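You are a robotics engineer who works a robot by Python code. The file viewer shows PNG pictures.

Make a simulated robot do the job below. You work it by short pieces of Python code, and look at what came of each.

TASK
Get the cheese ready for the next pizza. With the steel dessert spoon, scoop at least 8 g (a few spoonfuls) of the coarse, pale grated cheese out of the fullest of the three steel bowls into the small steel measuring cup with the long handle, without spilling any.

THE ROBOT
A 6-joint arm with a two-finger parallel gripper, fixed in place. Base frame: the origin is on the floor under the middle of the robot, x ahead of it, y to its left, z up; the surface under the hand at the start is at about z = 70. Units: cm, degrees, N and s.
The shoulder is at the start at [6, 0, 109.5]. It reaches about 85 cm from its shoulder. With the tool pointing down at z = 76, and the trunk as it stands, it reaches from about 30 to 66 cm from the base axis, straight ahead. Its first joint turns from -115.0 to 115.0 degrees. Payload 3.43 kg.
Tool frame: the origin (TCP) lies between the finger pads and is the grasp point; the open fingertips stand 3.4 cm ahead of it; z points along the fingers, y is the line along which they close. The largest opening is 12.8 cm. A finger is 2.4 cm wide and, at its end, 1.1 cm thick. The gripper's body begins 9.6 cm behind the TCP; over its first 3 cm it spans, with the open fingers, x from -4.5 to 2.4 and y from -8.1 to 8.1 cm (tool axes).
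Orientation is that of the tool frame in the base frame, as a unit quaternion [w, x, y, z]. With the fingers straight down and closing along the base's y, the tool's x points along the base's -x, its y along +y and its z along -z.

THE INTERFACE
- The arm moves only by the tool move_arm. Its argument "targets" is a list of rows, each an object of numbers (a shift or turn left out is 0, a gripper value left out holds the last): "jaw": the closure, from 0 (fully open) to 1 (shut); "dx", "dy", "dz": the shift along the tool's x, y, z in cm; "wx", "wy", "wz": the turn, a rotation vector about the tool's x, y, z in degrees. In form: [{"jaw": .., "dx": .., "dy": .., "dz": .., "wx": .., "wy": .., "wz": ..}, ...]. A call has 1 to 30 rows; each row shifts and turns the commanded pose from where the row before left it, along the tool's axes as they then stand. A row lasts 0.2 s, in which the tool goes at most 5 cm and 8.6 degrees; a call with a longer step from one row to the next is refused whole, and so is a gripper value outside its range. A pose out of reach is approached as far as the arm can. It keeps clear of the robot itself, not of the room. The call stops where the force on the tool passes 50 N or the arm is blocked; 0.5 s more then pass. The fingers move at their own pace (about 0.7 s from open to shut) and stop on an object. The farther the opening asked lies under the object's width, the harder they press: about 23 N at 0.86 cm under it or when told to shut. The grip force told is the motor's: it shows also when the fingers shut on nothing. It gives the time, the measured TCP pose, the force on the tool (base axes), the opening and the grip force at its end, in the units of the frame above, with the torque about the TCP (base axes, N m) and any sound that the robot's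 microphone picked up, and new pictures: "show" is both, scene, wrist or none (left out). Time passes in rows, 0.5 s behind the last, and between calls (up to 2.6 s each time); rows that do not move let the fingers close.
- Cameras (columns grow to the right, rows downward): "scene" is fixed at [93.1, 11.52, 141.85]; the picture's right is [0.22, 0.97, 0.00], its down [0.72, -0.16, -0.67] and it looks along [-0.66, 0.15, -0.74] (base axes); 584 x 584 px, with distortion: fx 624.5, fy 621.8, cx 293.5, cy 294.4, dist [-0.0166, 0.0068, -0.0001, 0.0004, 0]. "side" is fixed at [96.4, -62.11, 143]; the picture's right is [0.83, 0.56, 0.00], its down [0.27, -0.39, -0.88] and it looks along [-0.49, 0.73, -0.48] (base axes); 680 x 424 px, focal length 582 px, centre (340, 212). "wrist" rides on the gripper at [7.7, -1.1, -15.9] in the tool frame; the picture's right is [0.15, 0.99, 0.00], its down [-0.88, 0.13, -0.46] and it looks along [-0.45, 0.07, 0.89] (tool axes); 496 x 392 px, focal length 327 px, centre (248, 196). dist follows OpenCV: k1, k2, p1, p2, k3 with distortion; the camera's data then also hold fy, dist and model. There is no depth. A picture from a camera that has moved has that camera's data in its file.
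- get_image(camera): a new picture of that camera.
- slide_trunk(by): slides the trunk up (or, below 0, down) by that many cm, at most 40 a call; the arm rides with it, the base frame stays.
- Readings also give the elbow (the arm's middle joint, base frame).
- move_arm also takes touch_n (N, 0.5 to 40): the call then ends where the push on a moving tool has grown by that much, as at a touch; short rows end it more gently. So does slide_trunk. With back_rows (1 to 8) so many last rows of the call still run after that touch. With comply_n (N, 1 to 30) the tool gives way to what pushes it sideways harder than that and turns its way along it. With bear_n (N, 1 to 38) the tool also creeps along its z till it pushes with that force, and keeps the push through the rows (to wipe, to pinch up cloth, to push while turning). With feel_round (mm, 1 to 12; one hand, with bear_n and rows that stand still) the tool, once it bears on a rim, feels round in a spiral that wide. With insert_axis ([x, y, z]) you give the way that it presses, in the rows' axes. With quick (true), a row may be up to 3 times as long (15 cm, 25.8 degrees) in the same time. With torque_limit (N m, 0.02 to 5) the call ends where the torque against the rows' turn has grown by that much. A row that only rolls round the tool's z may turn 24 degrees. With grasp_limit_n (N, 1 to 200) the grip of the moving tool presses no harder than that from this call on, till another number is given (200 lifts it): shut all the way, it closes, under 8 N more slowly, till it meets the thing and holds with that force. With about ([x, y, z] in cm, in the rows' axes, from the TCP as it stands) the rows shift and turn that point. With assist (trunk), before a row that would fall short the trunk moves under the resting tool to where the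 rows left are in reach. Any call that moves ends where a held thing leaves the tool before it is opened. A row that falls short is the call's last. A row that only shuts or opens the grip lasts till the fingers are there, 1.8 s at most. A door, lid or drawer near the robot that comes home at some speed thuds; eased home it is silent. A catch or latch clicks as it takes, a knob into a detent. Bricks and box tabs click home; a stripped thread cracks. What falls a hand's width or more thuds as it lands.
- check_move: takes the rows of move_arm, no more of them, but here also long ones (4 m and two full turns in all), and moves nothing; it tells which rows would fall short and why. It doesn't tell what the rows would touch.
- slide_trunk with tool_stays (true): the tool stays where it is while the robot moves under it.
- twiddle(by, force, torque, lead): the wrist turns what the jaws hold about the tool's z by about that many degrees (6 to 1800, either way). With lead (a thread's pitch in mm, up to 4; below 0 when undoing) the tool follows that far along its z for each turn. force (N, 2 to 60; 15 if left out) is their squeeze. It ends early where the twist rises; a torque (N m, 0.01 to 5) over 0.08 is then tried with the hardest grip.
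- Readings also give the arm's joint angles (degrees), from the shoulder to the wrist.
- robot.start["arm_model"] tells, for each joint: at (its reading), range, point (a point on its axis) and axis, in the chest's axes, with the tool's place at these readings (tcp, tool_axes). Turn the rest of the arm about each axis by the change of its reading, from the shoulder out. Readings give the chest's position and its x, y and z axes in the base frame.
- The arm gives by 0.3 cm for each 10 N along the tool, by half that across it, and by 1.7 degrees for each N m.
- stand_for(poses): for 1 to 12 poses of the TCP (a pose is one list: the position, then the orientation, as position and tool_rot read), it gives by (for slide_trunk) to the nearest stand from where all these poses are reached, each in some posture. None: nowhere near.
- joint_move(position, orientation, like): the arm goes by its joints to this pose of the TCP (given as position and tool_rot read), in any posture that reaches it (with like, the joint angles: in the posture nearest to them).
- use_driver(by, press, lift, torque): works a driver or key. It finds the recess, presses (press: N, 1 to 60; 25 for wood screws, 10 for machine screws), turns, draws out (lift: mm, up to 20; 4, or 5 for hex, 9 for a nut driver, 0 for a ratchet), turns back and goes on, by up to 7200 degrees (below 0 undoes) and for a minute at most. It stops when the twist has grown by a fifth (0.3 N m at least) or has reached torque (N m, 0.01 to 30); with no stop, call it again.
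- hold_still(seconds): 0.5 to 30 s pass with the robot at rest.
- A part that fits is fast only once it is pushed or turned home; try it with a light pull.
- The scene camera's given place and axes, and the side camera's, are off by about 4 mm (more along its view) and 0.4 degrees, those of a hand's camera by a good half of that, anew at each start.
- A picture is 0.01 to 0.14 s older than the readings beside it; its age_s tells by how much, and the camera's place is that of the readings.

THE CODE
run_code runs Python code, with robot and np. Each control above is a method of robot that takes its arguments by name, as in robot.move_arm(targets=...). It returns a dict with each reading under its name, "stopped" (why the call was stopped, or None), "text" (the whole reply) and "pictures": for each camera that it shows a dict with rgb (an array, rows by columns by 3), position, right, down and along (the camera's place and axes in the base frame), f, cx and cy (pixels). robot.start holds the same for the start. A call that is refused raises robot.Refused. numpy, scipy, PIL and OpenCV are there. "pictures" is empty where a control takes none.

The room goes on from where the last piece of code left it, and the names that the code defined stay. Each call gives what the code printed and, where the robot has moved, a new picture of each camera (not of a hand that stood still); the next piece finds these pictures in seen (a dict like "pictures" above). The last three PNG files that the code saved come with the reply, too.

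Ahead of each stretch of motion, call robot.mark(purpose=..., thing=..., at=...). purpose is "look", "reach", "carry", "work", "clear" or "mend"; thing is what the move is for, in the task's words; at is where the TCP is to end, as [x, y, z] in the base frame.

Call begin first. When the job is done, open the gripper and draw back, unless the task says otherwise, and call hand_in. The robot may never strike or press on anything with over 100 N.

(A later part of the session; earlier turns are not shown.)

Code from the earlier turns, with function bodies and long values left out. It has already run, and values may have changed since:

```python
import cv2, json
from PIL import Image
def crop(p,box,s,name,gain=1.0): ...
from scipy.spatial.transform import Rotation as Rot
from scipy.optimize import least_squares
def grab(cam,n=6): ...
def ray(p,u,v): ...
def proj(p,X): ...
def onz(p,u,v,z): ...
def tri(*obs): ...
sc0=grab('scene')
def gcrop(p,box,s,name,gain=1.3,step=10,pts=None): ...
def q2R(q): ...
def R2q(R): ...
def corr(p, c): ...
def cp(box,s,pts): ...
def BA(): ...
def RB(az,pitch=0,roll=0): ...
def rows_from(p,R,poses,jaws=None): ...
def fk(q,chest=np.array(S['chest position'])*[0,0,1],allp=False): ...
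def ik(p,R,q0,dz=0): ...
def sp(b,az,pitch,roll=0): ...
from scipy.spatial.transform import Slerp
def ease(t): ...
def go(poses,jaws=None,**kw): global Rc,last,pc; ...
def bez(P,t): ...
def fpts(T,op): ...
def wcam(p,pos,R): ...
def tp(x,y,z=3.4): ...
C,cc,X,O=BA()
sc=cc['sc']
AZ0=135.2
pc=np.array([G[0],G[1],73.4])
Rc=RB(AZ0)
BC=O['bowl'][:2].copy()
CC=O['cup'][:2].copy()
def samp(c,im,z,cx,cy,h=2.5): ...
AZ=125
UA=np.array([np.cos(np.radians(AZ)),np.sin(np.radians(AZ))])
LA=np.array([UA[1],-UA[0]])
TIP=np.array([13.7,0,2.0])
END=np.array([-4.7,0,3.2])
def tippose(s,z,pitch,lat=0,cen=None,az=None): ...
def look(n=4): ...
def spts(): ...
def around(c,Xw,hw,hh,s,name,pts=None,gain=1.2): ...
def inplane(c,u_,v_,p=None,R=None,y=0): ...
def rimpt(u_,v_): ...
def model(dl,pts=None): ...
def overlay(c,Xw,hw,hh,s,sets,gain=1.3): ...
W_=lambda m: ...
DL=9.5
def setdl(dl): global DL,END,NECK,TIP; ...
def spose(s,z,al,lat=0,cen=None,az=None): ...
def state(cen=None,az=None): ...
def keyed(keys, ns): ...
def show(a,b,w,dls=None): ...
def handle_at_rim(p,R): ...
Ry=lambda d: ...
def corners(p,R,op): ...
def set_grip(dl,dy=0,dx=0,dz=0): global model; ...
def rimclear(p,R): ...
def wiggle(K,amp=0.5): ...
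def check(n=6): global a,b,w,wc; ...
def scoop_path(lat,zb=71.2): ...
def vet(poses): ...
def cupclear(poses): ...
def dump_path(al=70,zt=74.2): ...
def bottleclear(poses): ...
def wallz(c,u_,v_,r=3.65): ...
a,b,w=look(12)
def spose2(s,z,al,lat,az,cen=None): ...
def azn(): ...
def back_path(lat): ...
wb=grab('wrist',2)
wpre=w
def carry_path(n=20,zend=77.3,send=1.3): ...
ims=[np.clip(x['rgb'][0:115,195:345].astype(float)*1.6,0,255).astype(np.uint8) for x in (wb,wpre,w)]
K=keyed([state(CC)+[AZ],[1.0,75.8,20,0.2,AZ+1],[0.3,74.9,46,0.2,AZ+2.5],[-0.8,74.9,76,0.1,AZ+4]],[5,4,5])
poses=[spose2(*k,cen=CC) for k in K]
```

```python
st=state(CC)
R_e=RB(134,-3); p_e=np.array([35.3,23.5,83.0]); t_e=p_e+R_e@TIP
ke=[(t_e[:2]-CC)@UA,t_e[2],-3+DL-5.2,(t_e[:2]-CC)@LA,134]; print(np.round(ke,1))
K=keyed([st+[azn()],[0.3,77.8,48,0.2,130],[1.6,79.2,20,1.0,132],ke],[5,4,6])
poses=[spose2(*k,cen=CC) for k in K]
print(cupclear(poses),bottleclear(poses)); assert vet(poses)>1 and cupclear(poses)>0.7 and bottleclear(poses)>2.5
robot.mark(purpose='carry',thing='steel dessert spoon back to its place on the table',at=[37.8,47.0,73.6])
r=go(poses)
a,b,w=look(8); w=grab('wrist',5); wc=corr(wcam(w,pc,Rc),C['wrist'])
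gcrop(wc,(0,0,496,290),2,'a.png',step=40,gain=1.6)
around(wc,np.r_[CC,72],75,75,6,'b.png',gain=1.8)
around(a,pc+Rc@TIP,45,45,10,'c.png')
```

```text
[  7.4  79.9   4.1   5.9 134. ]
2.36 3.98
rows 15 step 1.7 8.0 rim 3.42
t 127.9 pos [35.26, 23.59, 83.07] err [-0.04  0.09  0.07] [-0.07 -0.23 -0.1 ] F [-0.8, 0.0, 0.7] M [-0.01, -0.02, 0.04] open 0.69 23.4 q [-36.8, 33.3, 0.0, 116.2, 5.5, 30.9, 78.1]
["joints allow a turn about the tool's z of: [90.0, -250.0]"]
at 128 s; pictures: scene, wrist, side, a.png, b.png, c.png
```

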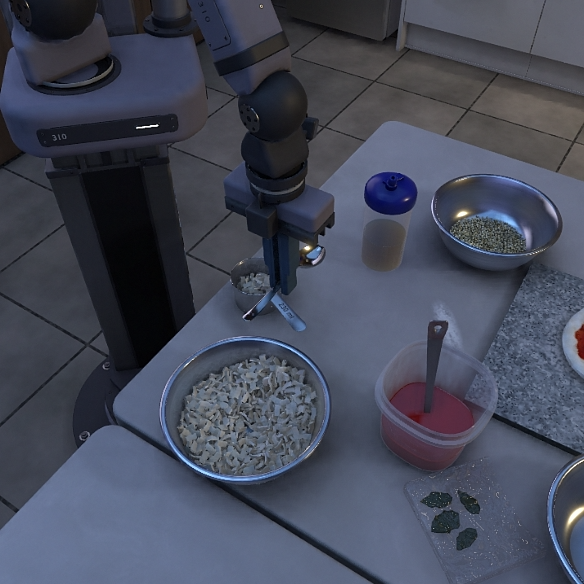

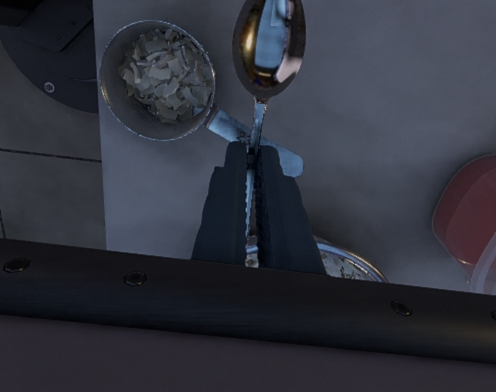

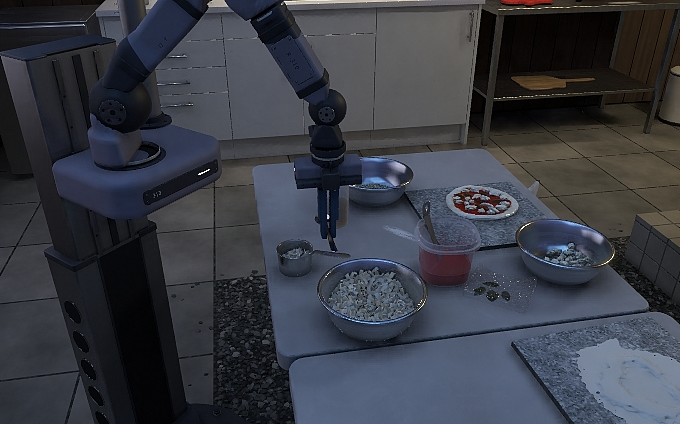

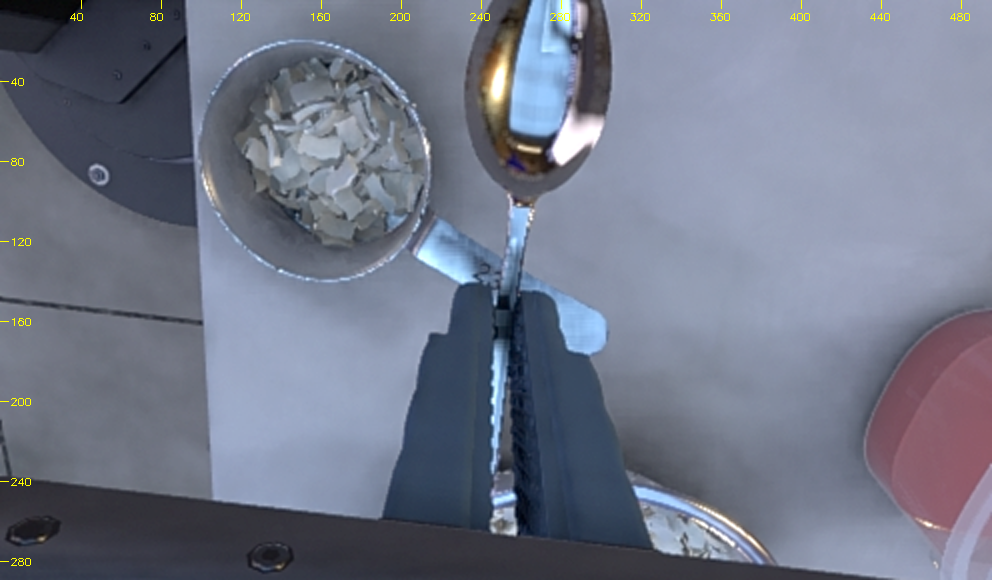

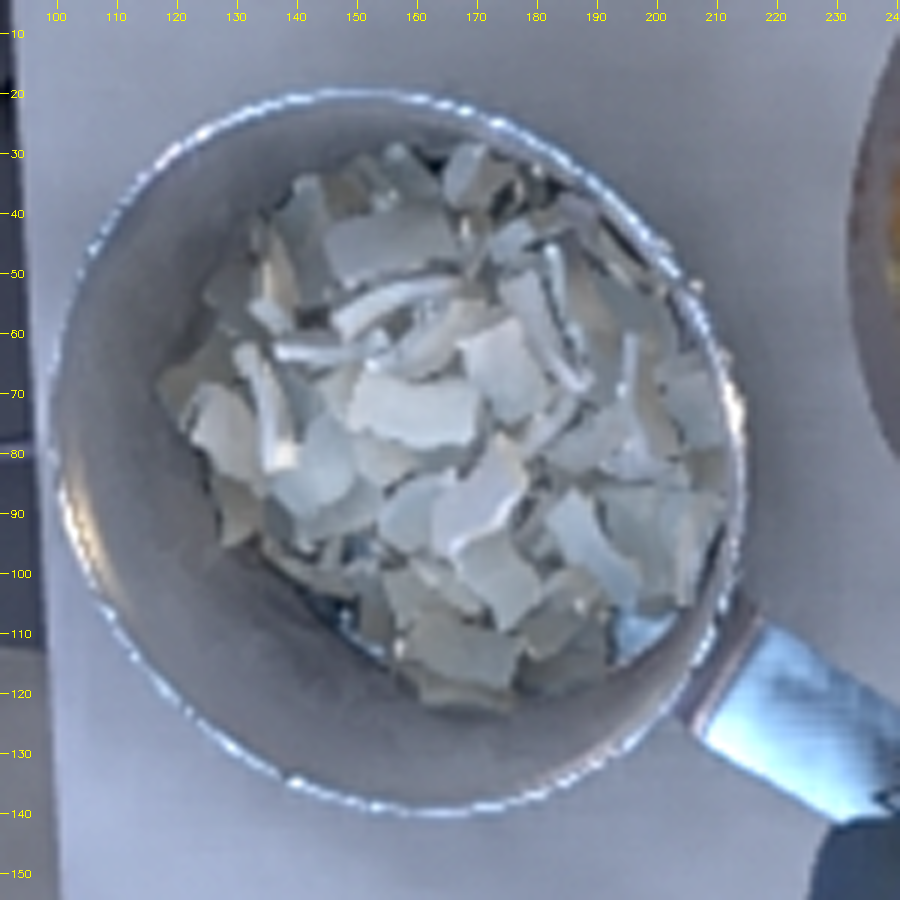

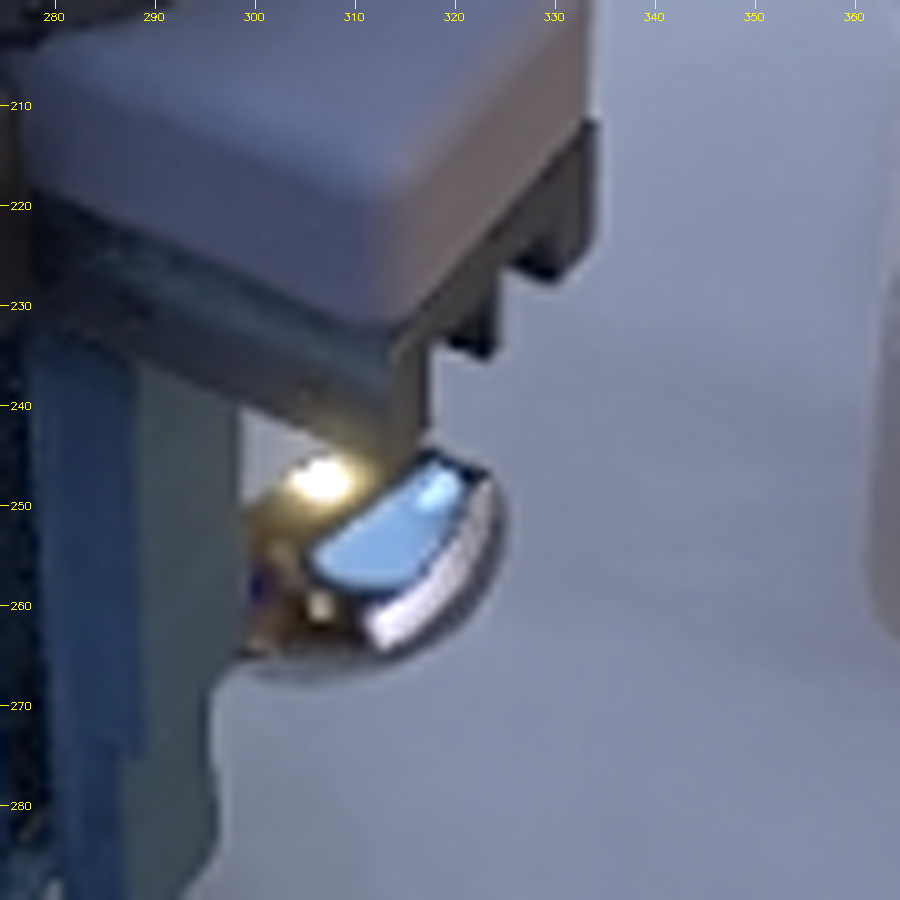

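```python
A=a['rgb'].astype(np.float32).mean(2);B=w['rgb'].astype(np.float32).mean(2)
zs=np.arange(70.3,74.5,0.1)
for dx,dy in [(0,0),(-1,0),(-1,-1),(-1.5,0.5),(0,-1),(-0.5,1)]:
    v=[(samp(a,A,z,CC[0]+dx,CC[1]+dy,1.2)*samp(wc,B,z,CC[0]+dx,CC[1]+dy,1.2)).mean() for z in zs]
    print(dx,dy,zs[np.argmax(v)].round(1),round(float(max(v)),2))
Rp=RB(AZ0,-9.5)
end0=X['end'].copy()
pp=end0-Rp@END; pp[2]=0
low=lambda R:(np.array([[x,0,3.4] for x in(-1.2,1.2)])@R.T)[:,2].min()
pp[2]=70.02-low(Rp)
print(pp,'bowl bottom',(pp+Rp@model(DL,[10.4,0,3.4])[0])[2],'handle low',(pp+Rp@model(DL,[-2.7,0,3.4])[0])[2],'tip',pp+Rp@TIP)
n=15; ts=[ease((i+1)/n) for i in range(n)]
ph=pp+[0,0,0.7]
sl=Slerp([0,1],Rot.from_matrix([Rc,Rp]))
put=[(bez([pc,[40.5,33,85],[39.5,47.5,85],ph+[0,0,5],ph],t),sl(t).as_matrix()) for t in ts]
for p,R in put:
    m=p+model(DL)@R.T
    print(p.round(1),'bottle',(np.linalg.norm(m[:,:2]-[23.7,42.4],axis=1).min()-3.8).round(1),'tub',(np.linalg.norm(m[:,:2]-[56.3,37.5],axis=1).min()-8).round(1),'tip',(p+R@TIP).round(1))
print(bottleclear(put)); vet(put)
# far steel bowl rim
for z in (77.3,): 
    Q=np.array([onz(sc,u_,v_,z) for u_,v_ in [(431,205),(490,174),(563,222),(510,256),(460,245),(540,192)]])
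    s=least_squares(lambda x:np.linalg.norm(Q[:,:2]-x[:2],axis=1)-x[2],[25,62,10]); print('far bowl',s.x,s.fun.round(1)); FB=s.x
print([round(float(np.hypot(np.linalg.norm((p+R@TIP)[:2]-FB[:2])-FB[2],(p+R@TIP)[2]-77.3)),1) for p,R in put],[round(float(np.linalg.norm((p+R@TIP)[:2]-FB[:2])),1) for p,R in put])
```

```text
0 0 72.1 0.24
-1 0 73.5 0.5
-1 -1 73.1 0.45
-1.5 0.5 73.6 0.65
0 -1 72.0 0.36
-0.5 1 73.6 0.43
[38.06857864 46.71582116 73.57142817] bowl bottom 70.06598814648054 handle low 70.70592013080308 tip [30.99768267 53.73752448 71.59081229]
[35.6 24.  83.1] bottle 8.8 tub 16.3 tip [28.8 31.  80. ]
[36.2 25.4 83.4] bottle 7.8 tub 14.8 tip [29.5 32.4 80.3]
[37.1 27.7 83.7] bottle 6.4 tub 12.6 tip [30.3 34.7 80.7]
[37.9 30.7 84. ] bottle 5.0 tub 9.9 tip [31.1 37.7 81.1]
[38.6 34.1 84.1] bottle 4.3 tub 7.1 tip [31.8 41.1 81.2]
[39.  37.6 83.8] bottle 4.5 tub 4.8 tip [32.1 44.6 81.1]
[39.1 40.8 83.2] bottle 5.5 tub 3.5 tip [32.2 47.8 80.6]
[39.  43.3 82.2] bottle 6.4 tub 3.3 tip [32.  50.3 79.7]
[38.7 45.1 80.9] bottle 7.2 tub 3.6 tip [31.8 52.1 78.5]
[38.5 46.1 79.3] bottle 7.5 tub 4.0 tip [31.5 53.1 77.1]
[38.3 46.5 77.8] bottle 7.7 tub 4.3 tip [31.3 53.6 75.6]
[38.2 46.7 76.4] bottle 7.6 tub 4.5 tip [31.1 53.7 74.3]
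[38.1 46.7 75.3] bottle 7.6 tub 4.6 tip [31.  53.7 73.2]
[38.1 46.7 74.5] bottle 7.6 tub 4.6 tip [31.  53.7 72.5]
[38.1 46.7 74.3] bottle 7.6 tub 4.6 tip [31.  53.7 72.3]
4.99
rows 15 step 3.5 0.7 rim 3.48
far bowl [24.58682946 60.67419892 10.30758578] [-0.1  0.1  0.2 -0.2  0.2 -0.2]
[19.9, 18.7, 16.7, 14.1, 11.2, 8.4, 5.7, 3.5, 1.5, 0.2, 1.8, 3.1, 4.2, 4.8, 5.1] [30.0, 28.7, 26.6, 23.9, 20.8, 17.7, 15.0, 12.8, 11.2, 10.3, 9.8, 9.5, 9.5, 9.4, 9.4]
at 128 s; pictures: none, as the robot has not moved
```

```python
an=grab('scene',8)
def shift(box):
    x0,y0,x1,y1=box
    f=lambda p:(lambda g:(g-cv2.GaussianBlur(g,(0,0),4)))(p['rgb'][y0:y1,x0:x1].astype(np.float32).mean(2))
    s_,resp=cv2.phaseCorrelate(f(sc0),f(an),cv2.createHanningWindow((x1-x0,y1-y0),cv2.CV_32F)); return np.round(s_,2),round(resp,2)
for nm,bx in dict(farbowl=(425,165,575,280),grains=(445,210,535,260),bottle=(352,162,428,280),tub=(368,310,505,480),slab=(500,280,580,420)).items(): print(nm,shift(bx))
uu=np.r_[np.cos(np.radians(AZ0)),np.sin(np.radians(AZ0)),0]
pf=pp-0.7*uu; ph=pf+[0,0,0.6]
n=16; ts=[ease((i+1)/n) for i in range(n)]
put=[(bez([pc,[39.5,33,85],[40.0,44,84.5],ph-2.2*uu+[0,0,3.2],ph],t),sl(t).as_matrix()) for t in ts]
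for p,R in put:
    m=p+model(DL)@R.T; rr=np.linalg.norm(m[:,:2]-FB[:2],axis=1)
    prof=np.c_[np.interp(np.linspace(70,77.6,40),[70,71,72,73,75,76.9,77,77.6],[6.5,7.6,8.3,8.7,9.3,9.9,10.4,10.4]),np.linspace(70,77.6,40)]
    print(p.round(1),'bottle',(np.linalg.norm(m[:,:2]-[23.7,42.4],axis=1).min()-3.8).round(1),'tub',(np.linalg.norm(m[:,:2]-[56.3,37.5],axis=1).min()-8).round(1),'far bowl',np.hypot(rr[:,None]-prof[:,0],m[:,2:3]-prof[:,1]).min().round(1),rr.min().round(1))
vet(put)
```

```text
farbowl (array([ 0.09, -0.01]), 0.86)
grains (array([ 0.28, -0.09]), 0.62)
bottle (array([ 0.02, -0.05]), 0.98)
tub (array([-0.03, -0.01]), 0.91)
slab (array([-0.01,  0.02]), 0.99)
[35.5 23.9 83.1] bottle 8.8 tub 16.4 far bowl 19.7 30.0
[36.  25.1 83.3] bottle 7.9 tub 15.2 far bowl 18.6 28.8
[36.7 27.  83.6] bottle 6.7 tub 13.4 far bowl 17.0 27.1
[37.4 29.5 83.8] bottle 5.3 tub 11.1 far bowl 14.9 24.9
[38.2 32.3 83.9] bottle 4.4 tub 8.6 far bowl 12.5 22.4
[38.8 35.2 83.7] bottle 4.3 tub 6.3 far bowl 10.1 20.0
[39.2 37.9 83.1] bottle 4.8 tub 4.4 far bowl 7.8 17.6
[39.5 40.3 82.1] bottle 5.7 tub 3.2 far bowl 5.6 15.6
[39.7 42.2 80.8] bottle 6.5 tub 2.7 far bowl 3.8 14.1
[39.6 43.6 79.4] bottle 7.1 tub 2.6 far bowl 2.5 12.9
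[39.5 44.6 77.9] bottle 7.5 tub 2.8 far bowl 2.1 12.1
[39.3 45.2 76.6] bottle 7.7 tub 3.1 far bowl 2.2 11.4
[39.1 45.7 75.5] bottle 7.7 tub 3.4 far bowl 2.0 10.9
[38.8 46.  74.8] bottle 7.7 tub 3.7 far bowl 1.8 10.5
[38.6 46.2 74.3] bottle 7.6 tub 3.9 far bowl 1.7 10.3
[38.6 46.2 74.2] bottle 7.6 tub 4.0 far bowl 1.7 10.2
rows 16 step 3.0 0.6 rim 3.48
at 128 s; pictures: none, as the robot has not moved
```

```python
robot.mark(purpose='carry',thing='steel dessert spoon back to its place on the table',at=[float(v) for v in pf])
r=go(put)
p0=pc.copy()
r=go([(p0-[0,0,0.1*(i+1)],Rp) for i in range(8)],touch_n=1.5)
if r['stopped']: pc=np.array([p0[0],p0[1],pc[2]]);Rc=Rp
a,b,w=look(4);show(a,b,w)
```

```text
t 131.8 pos [38.44, 46.15, 74.2] err [-0.13 -0.07  0.03] [0.   0.17 0.15] F [0.3, 0.7, -1.2] M [-0.01, 0.02, 0.03] open 0.69 22.6 q [-50.6, 74.3, 0.0, 52.4, 12.1, 53.0, 88.4]
["joints allow a turn about the tool's z of: [80.0, -260.0]"]
STOPPED t: 133.9
position: [38.58, 46.19, 73.63]
tool_rot: [-0.078, 0.381, 0.921, 0.032]
wrist_force: [-1.2, 0.0, 0.7]
moment: [-0.01, -0.01, 0.0]
opening: 0.69
gripper_force: 23.2
joint angles: [-50.5, 75.1, 0.0, 51.9, 12.2, 52.7, 88.2]
elbow: [24.79, 22.76, 113.51]
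joints allow a turn about the tool's z of: [80.0, -260.0]
trunk travel left (down, up): [-77.5, 21.5]
chest position: [0.18, 0.0, 109.49]
chest axes: [[1.0, 0.0, 0.0], [0.0, 1.0, 0.0], [0.0, 0.0, 1.0]]
stopped in row 8: the force on the tool changed by as much as was asked; the commanded pose now lies on the row's line, as far along as the tool got
at 134 s; pictures: scene, wrist, side, a.png, b.png
```

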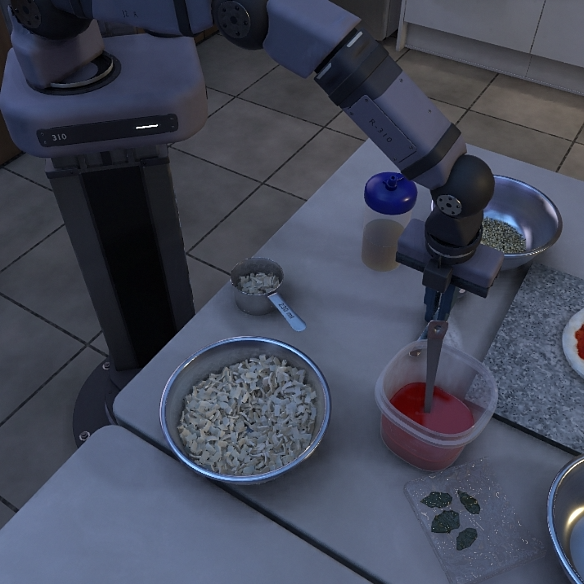

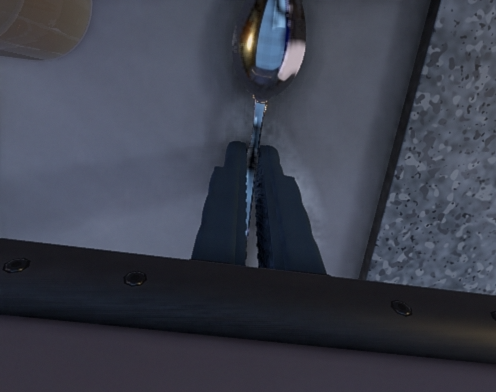

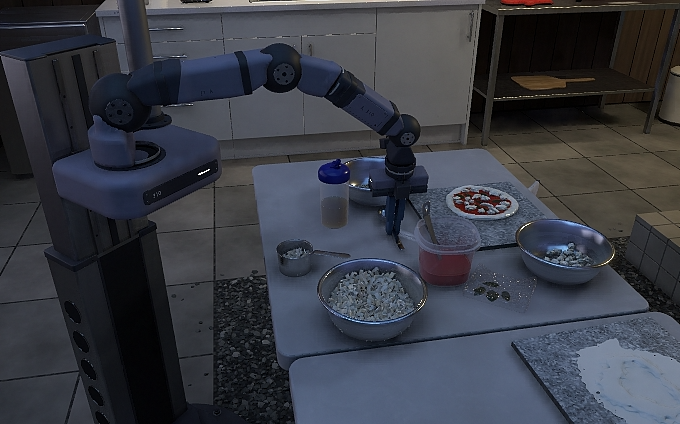

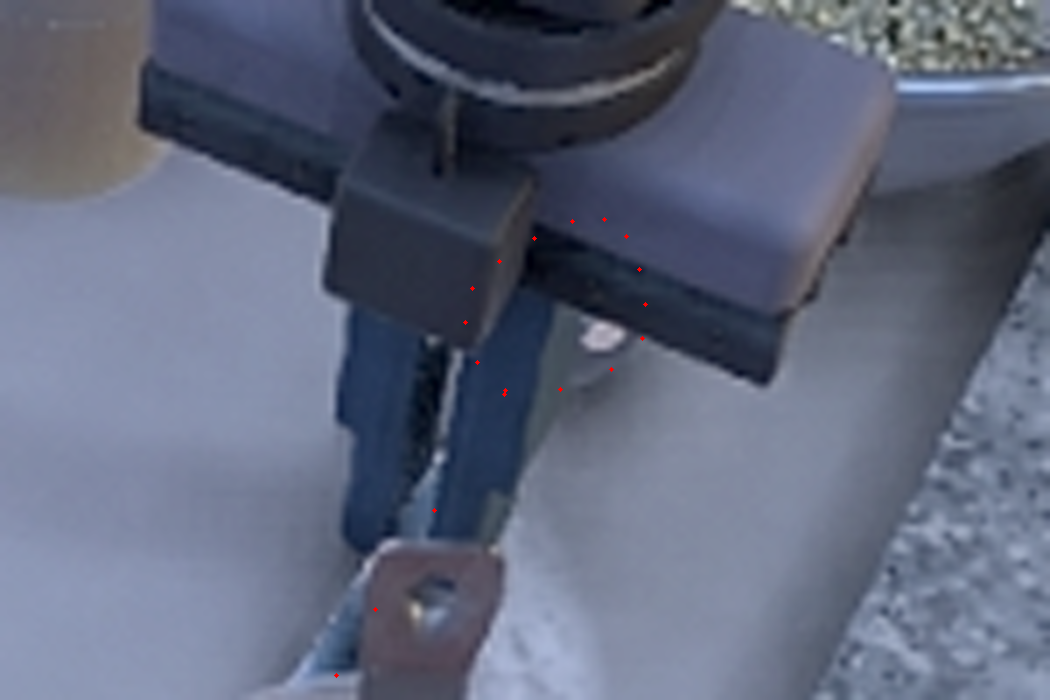

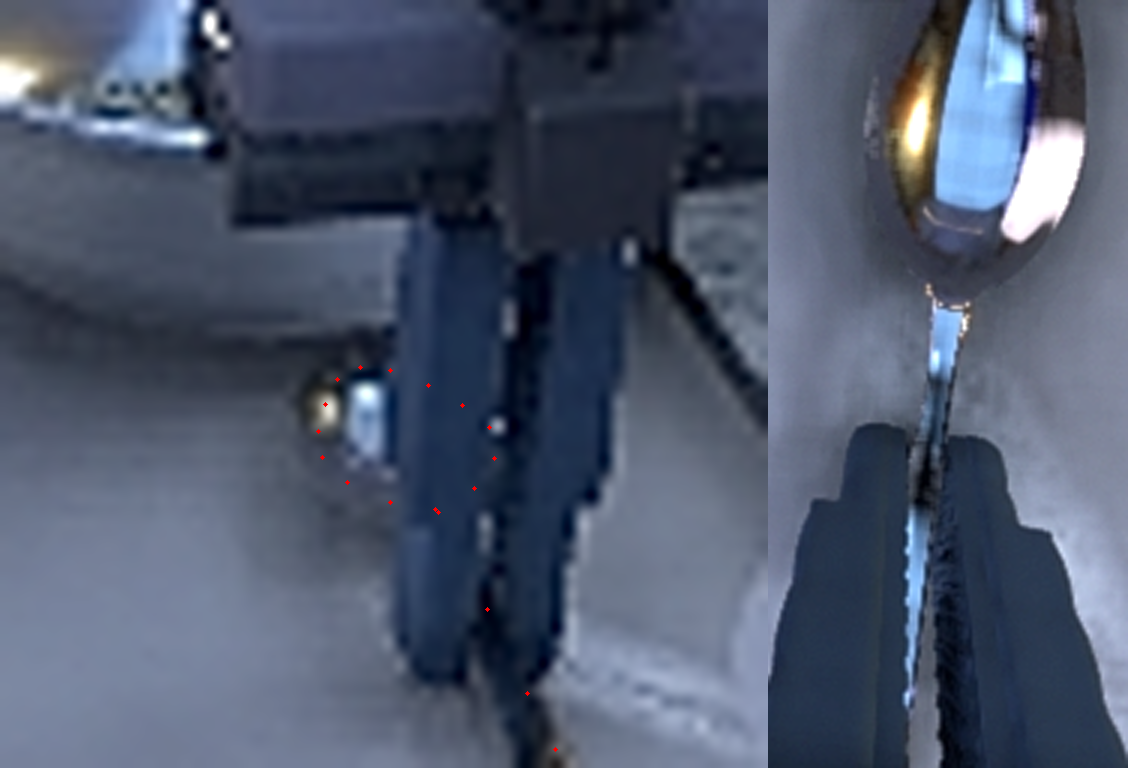

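```python
pz=np.array([pc[0]-0.5,pc[1]-1.5,96.0])
robot.mark(purpose='clear',thing='steel dessert spoon',at=[float(v) for v in pz])
n=9; ts=[ease((i+1)/n) for i in range(n)]
sl=Slerp([0,1],Rot.from_matrix([Rc,RB(AZ0)]))
p0=pc.copy()
poses=[(p0+[0,0,0.03],Rc)]*3+[(bez([p0,p0+[0,0,8],pz-[0,0,7],pz],t),sl(t).as_matrix()) for t in ts]
jaws=[0.89,0.83,0.78]+[0.78*(1-t) for t in ts]
r=go(poses,jaws)
a,b,w=look(10)
gcrop(a,(130,230,350,500),4,'a.png',step=20,gain=1.5)
gcrop(b,(240,150,500,370),4,'b.png',step=20,gain=1.5)
gcrop(a,(340,160,584,400),4,'c.png',step=20,gain=1.5)
an=a
for nm,bx in dict(farbowl=(425,165,575,280),bottle=(352,162,428,280),tub=(368,340,505,480),cuphandle=(262,286,312,336),bowlrim=(150,440,260,495)).items(): print(nm,shift(bx))
```

```text
t 137.2 pos [38.14, 44.53, 95.95] err [ 0.07 -0.19 -0.05] [-0.06  0.15  0.12] F [0.0, -0.8, -0.2] M [-0.02, 0.0, 0.0] open 12.78 0.1 q [-54.2, 49.5, 0.0, 56.5, 0.1, 74.0, 99.1]
["joints allow a turn about the tool's z of: [70.0, -270.0]"]
farbowl (array([-0.06, -0.1 ]), 0.54)
bottle (array([-0.05, -0.04]), 0.94)
tub (array([-0.03, -0.07]), 0.82)
cuphandle (array([0.06, 0.07]), 0.9)
bowlrim (array([-0.04, -0.25]), 0.85)
at 137 s; pictures: scene, wrist, side, a.png, b.png, c.png
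```

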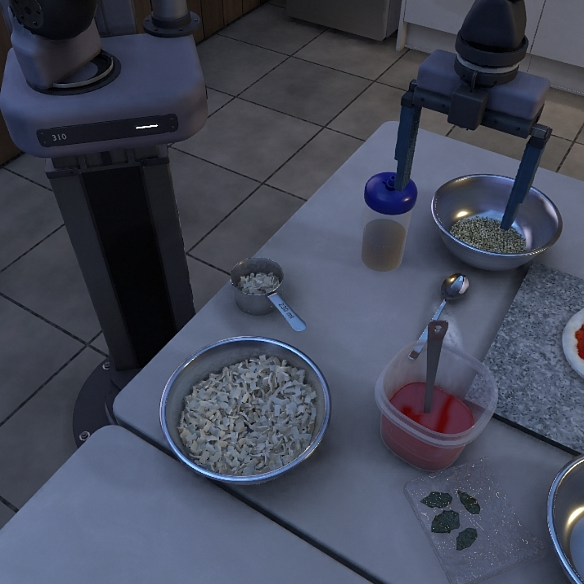

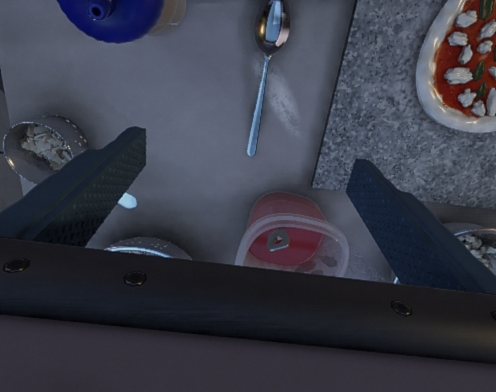

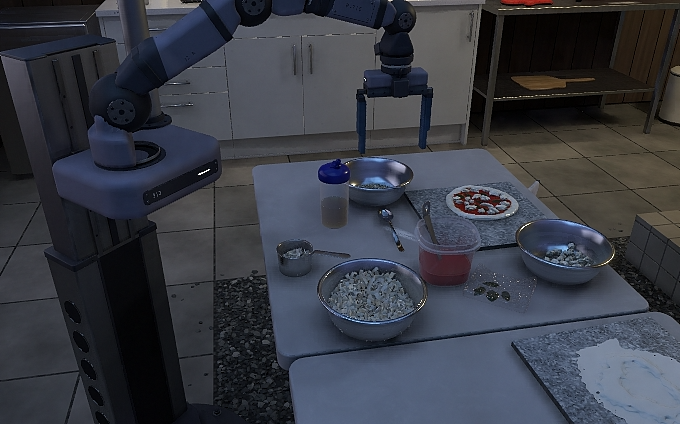

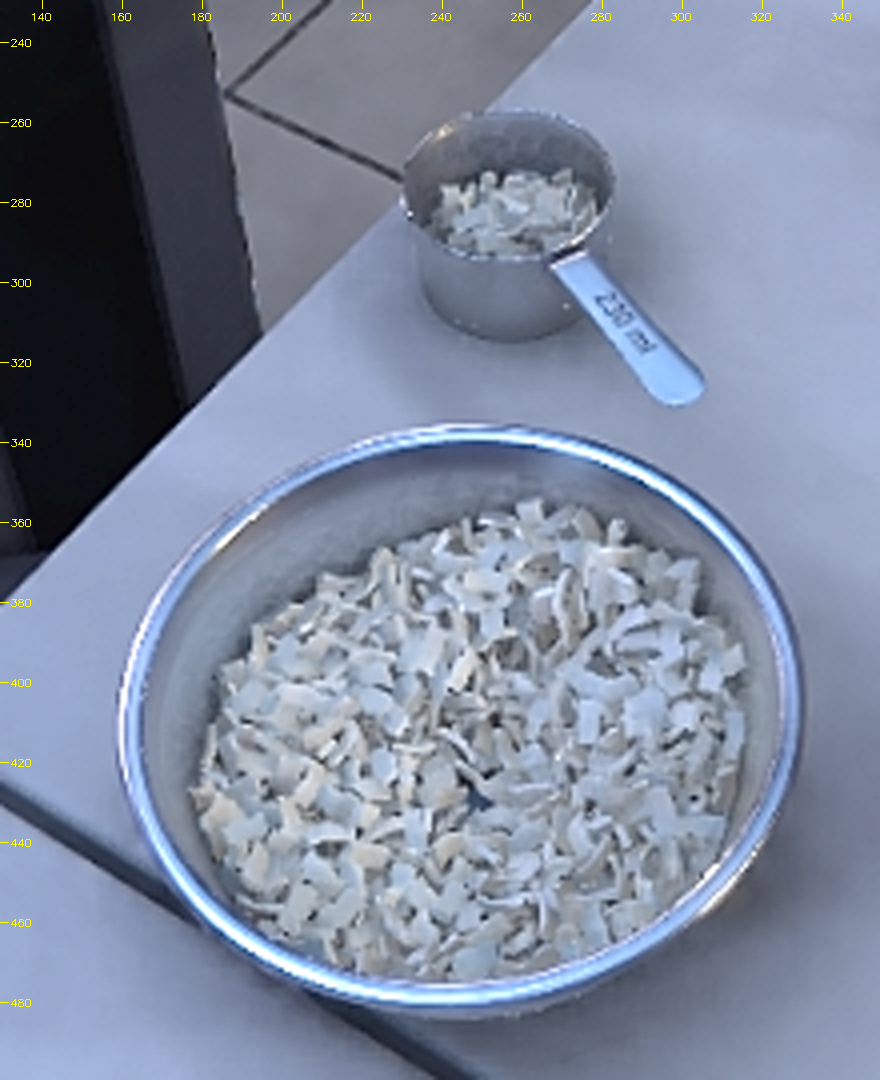

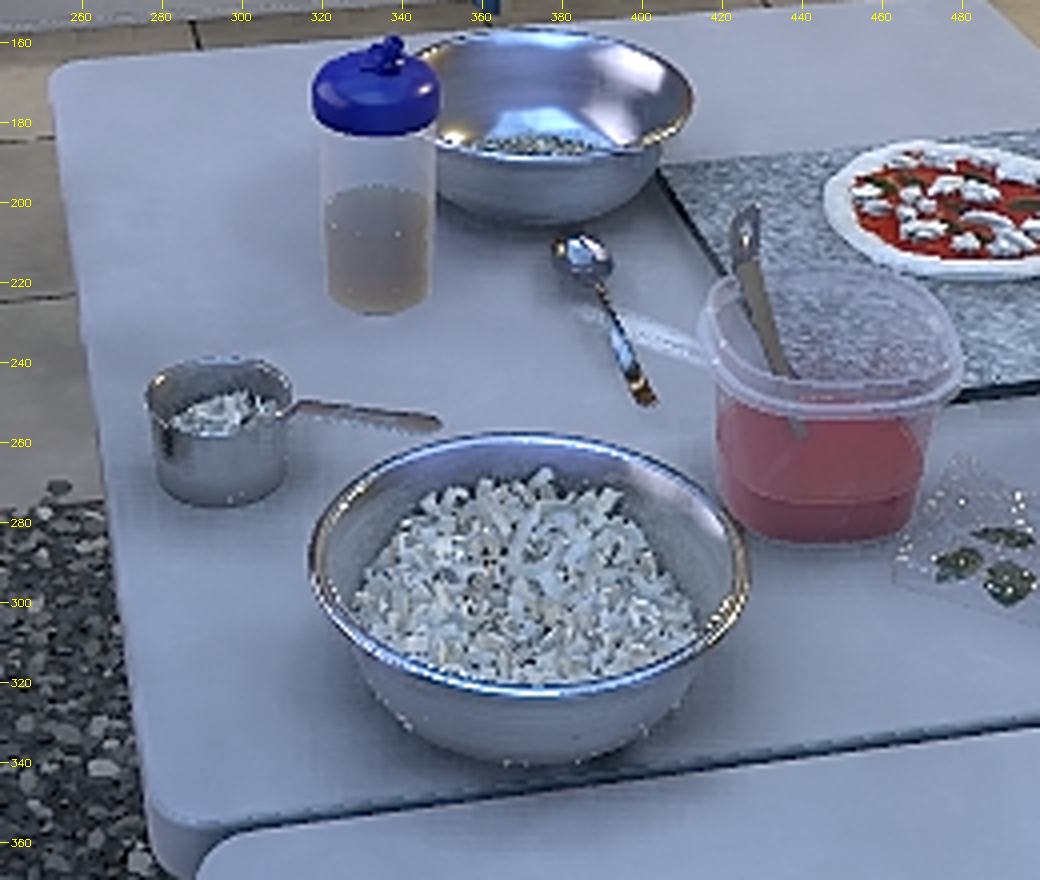

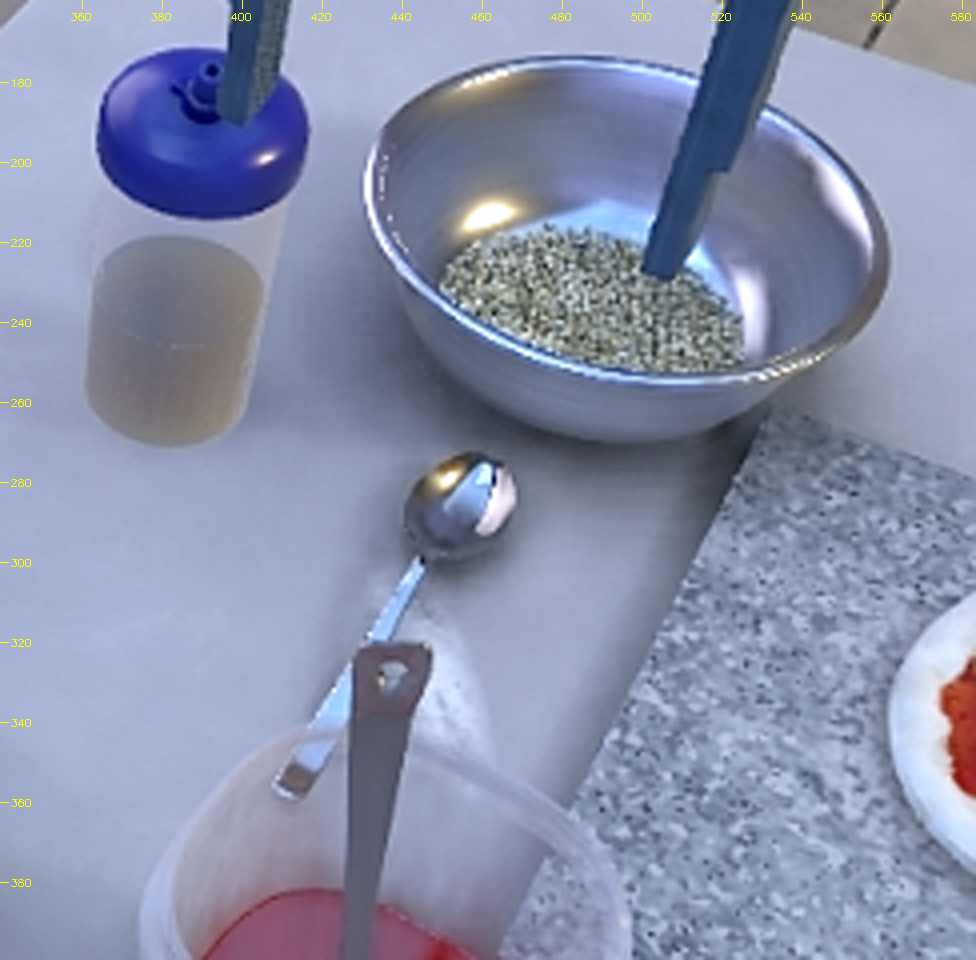

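Request:
hand_in()

```text
Handed in.
```

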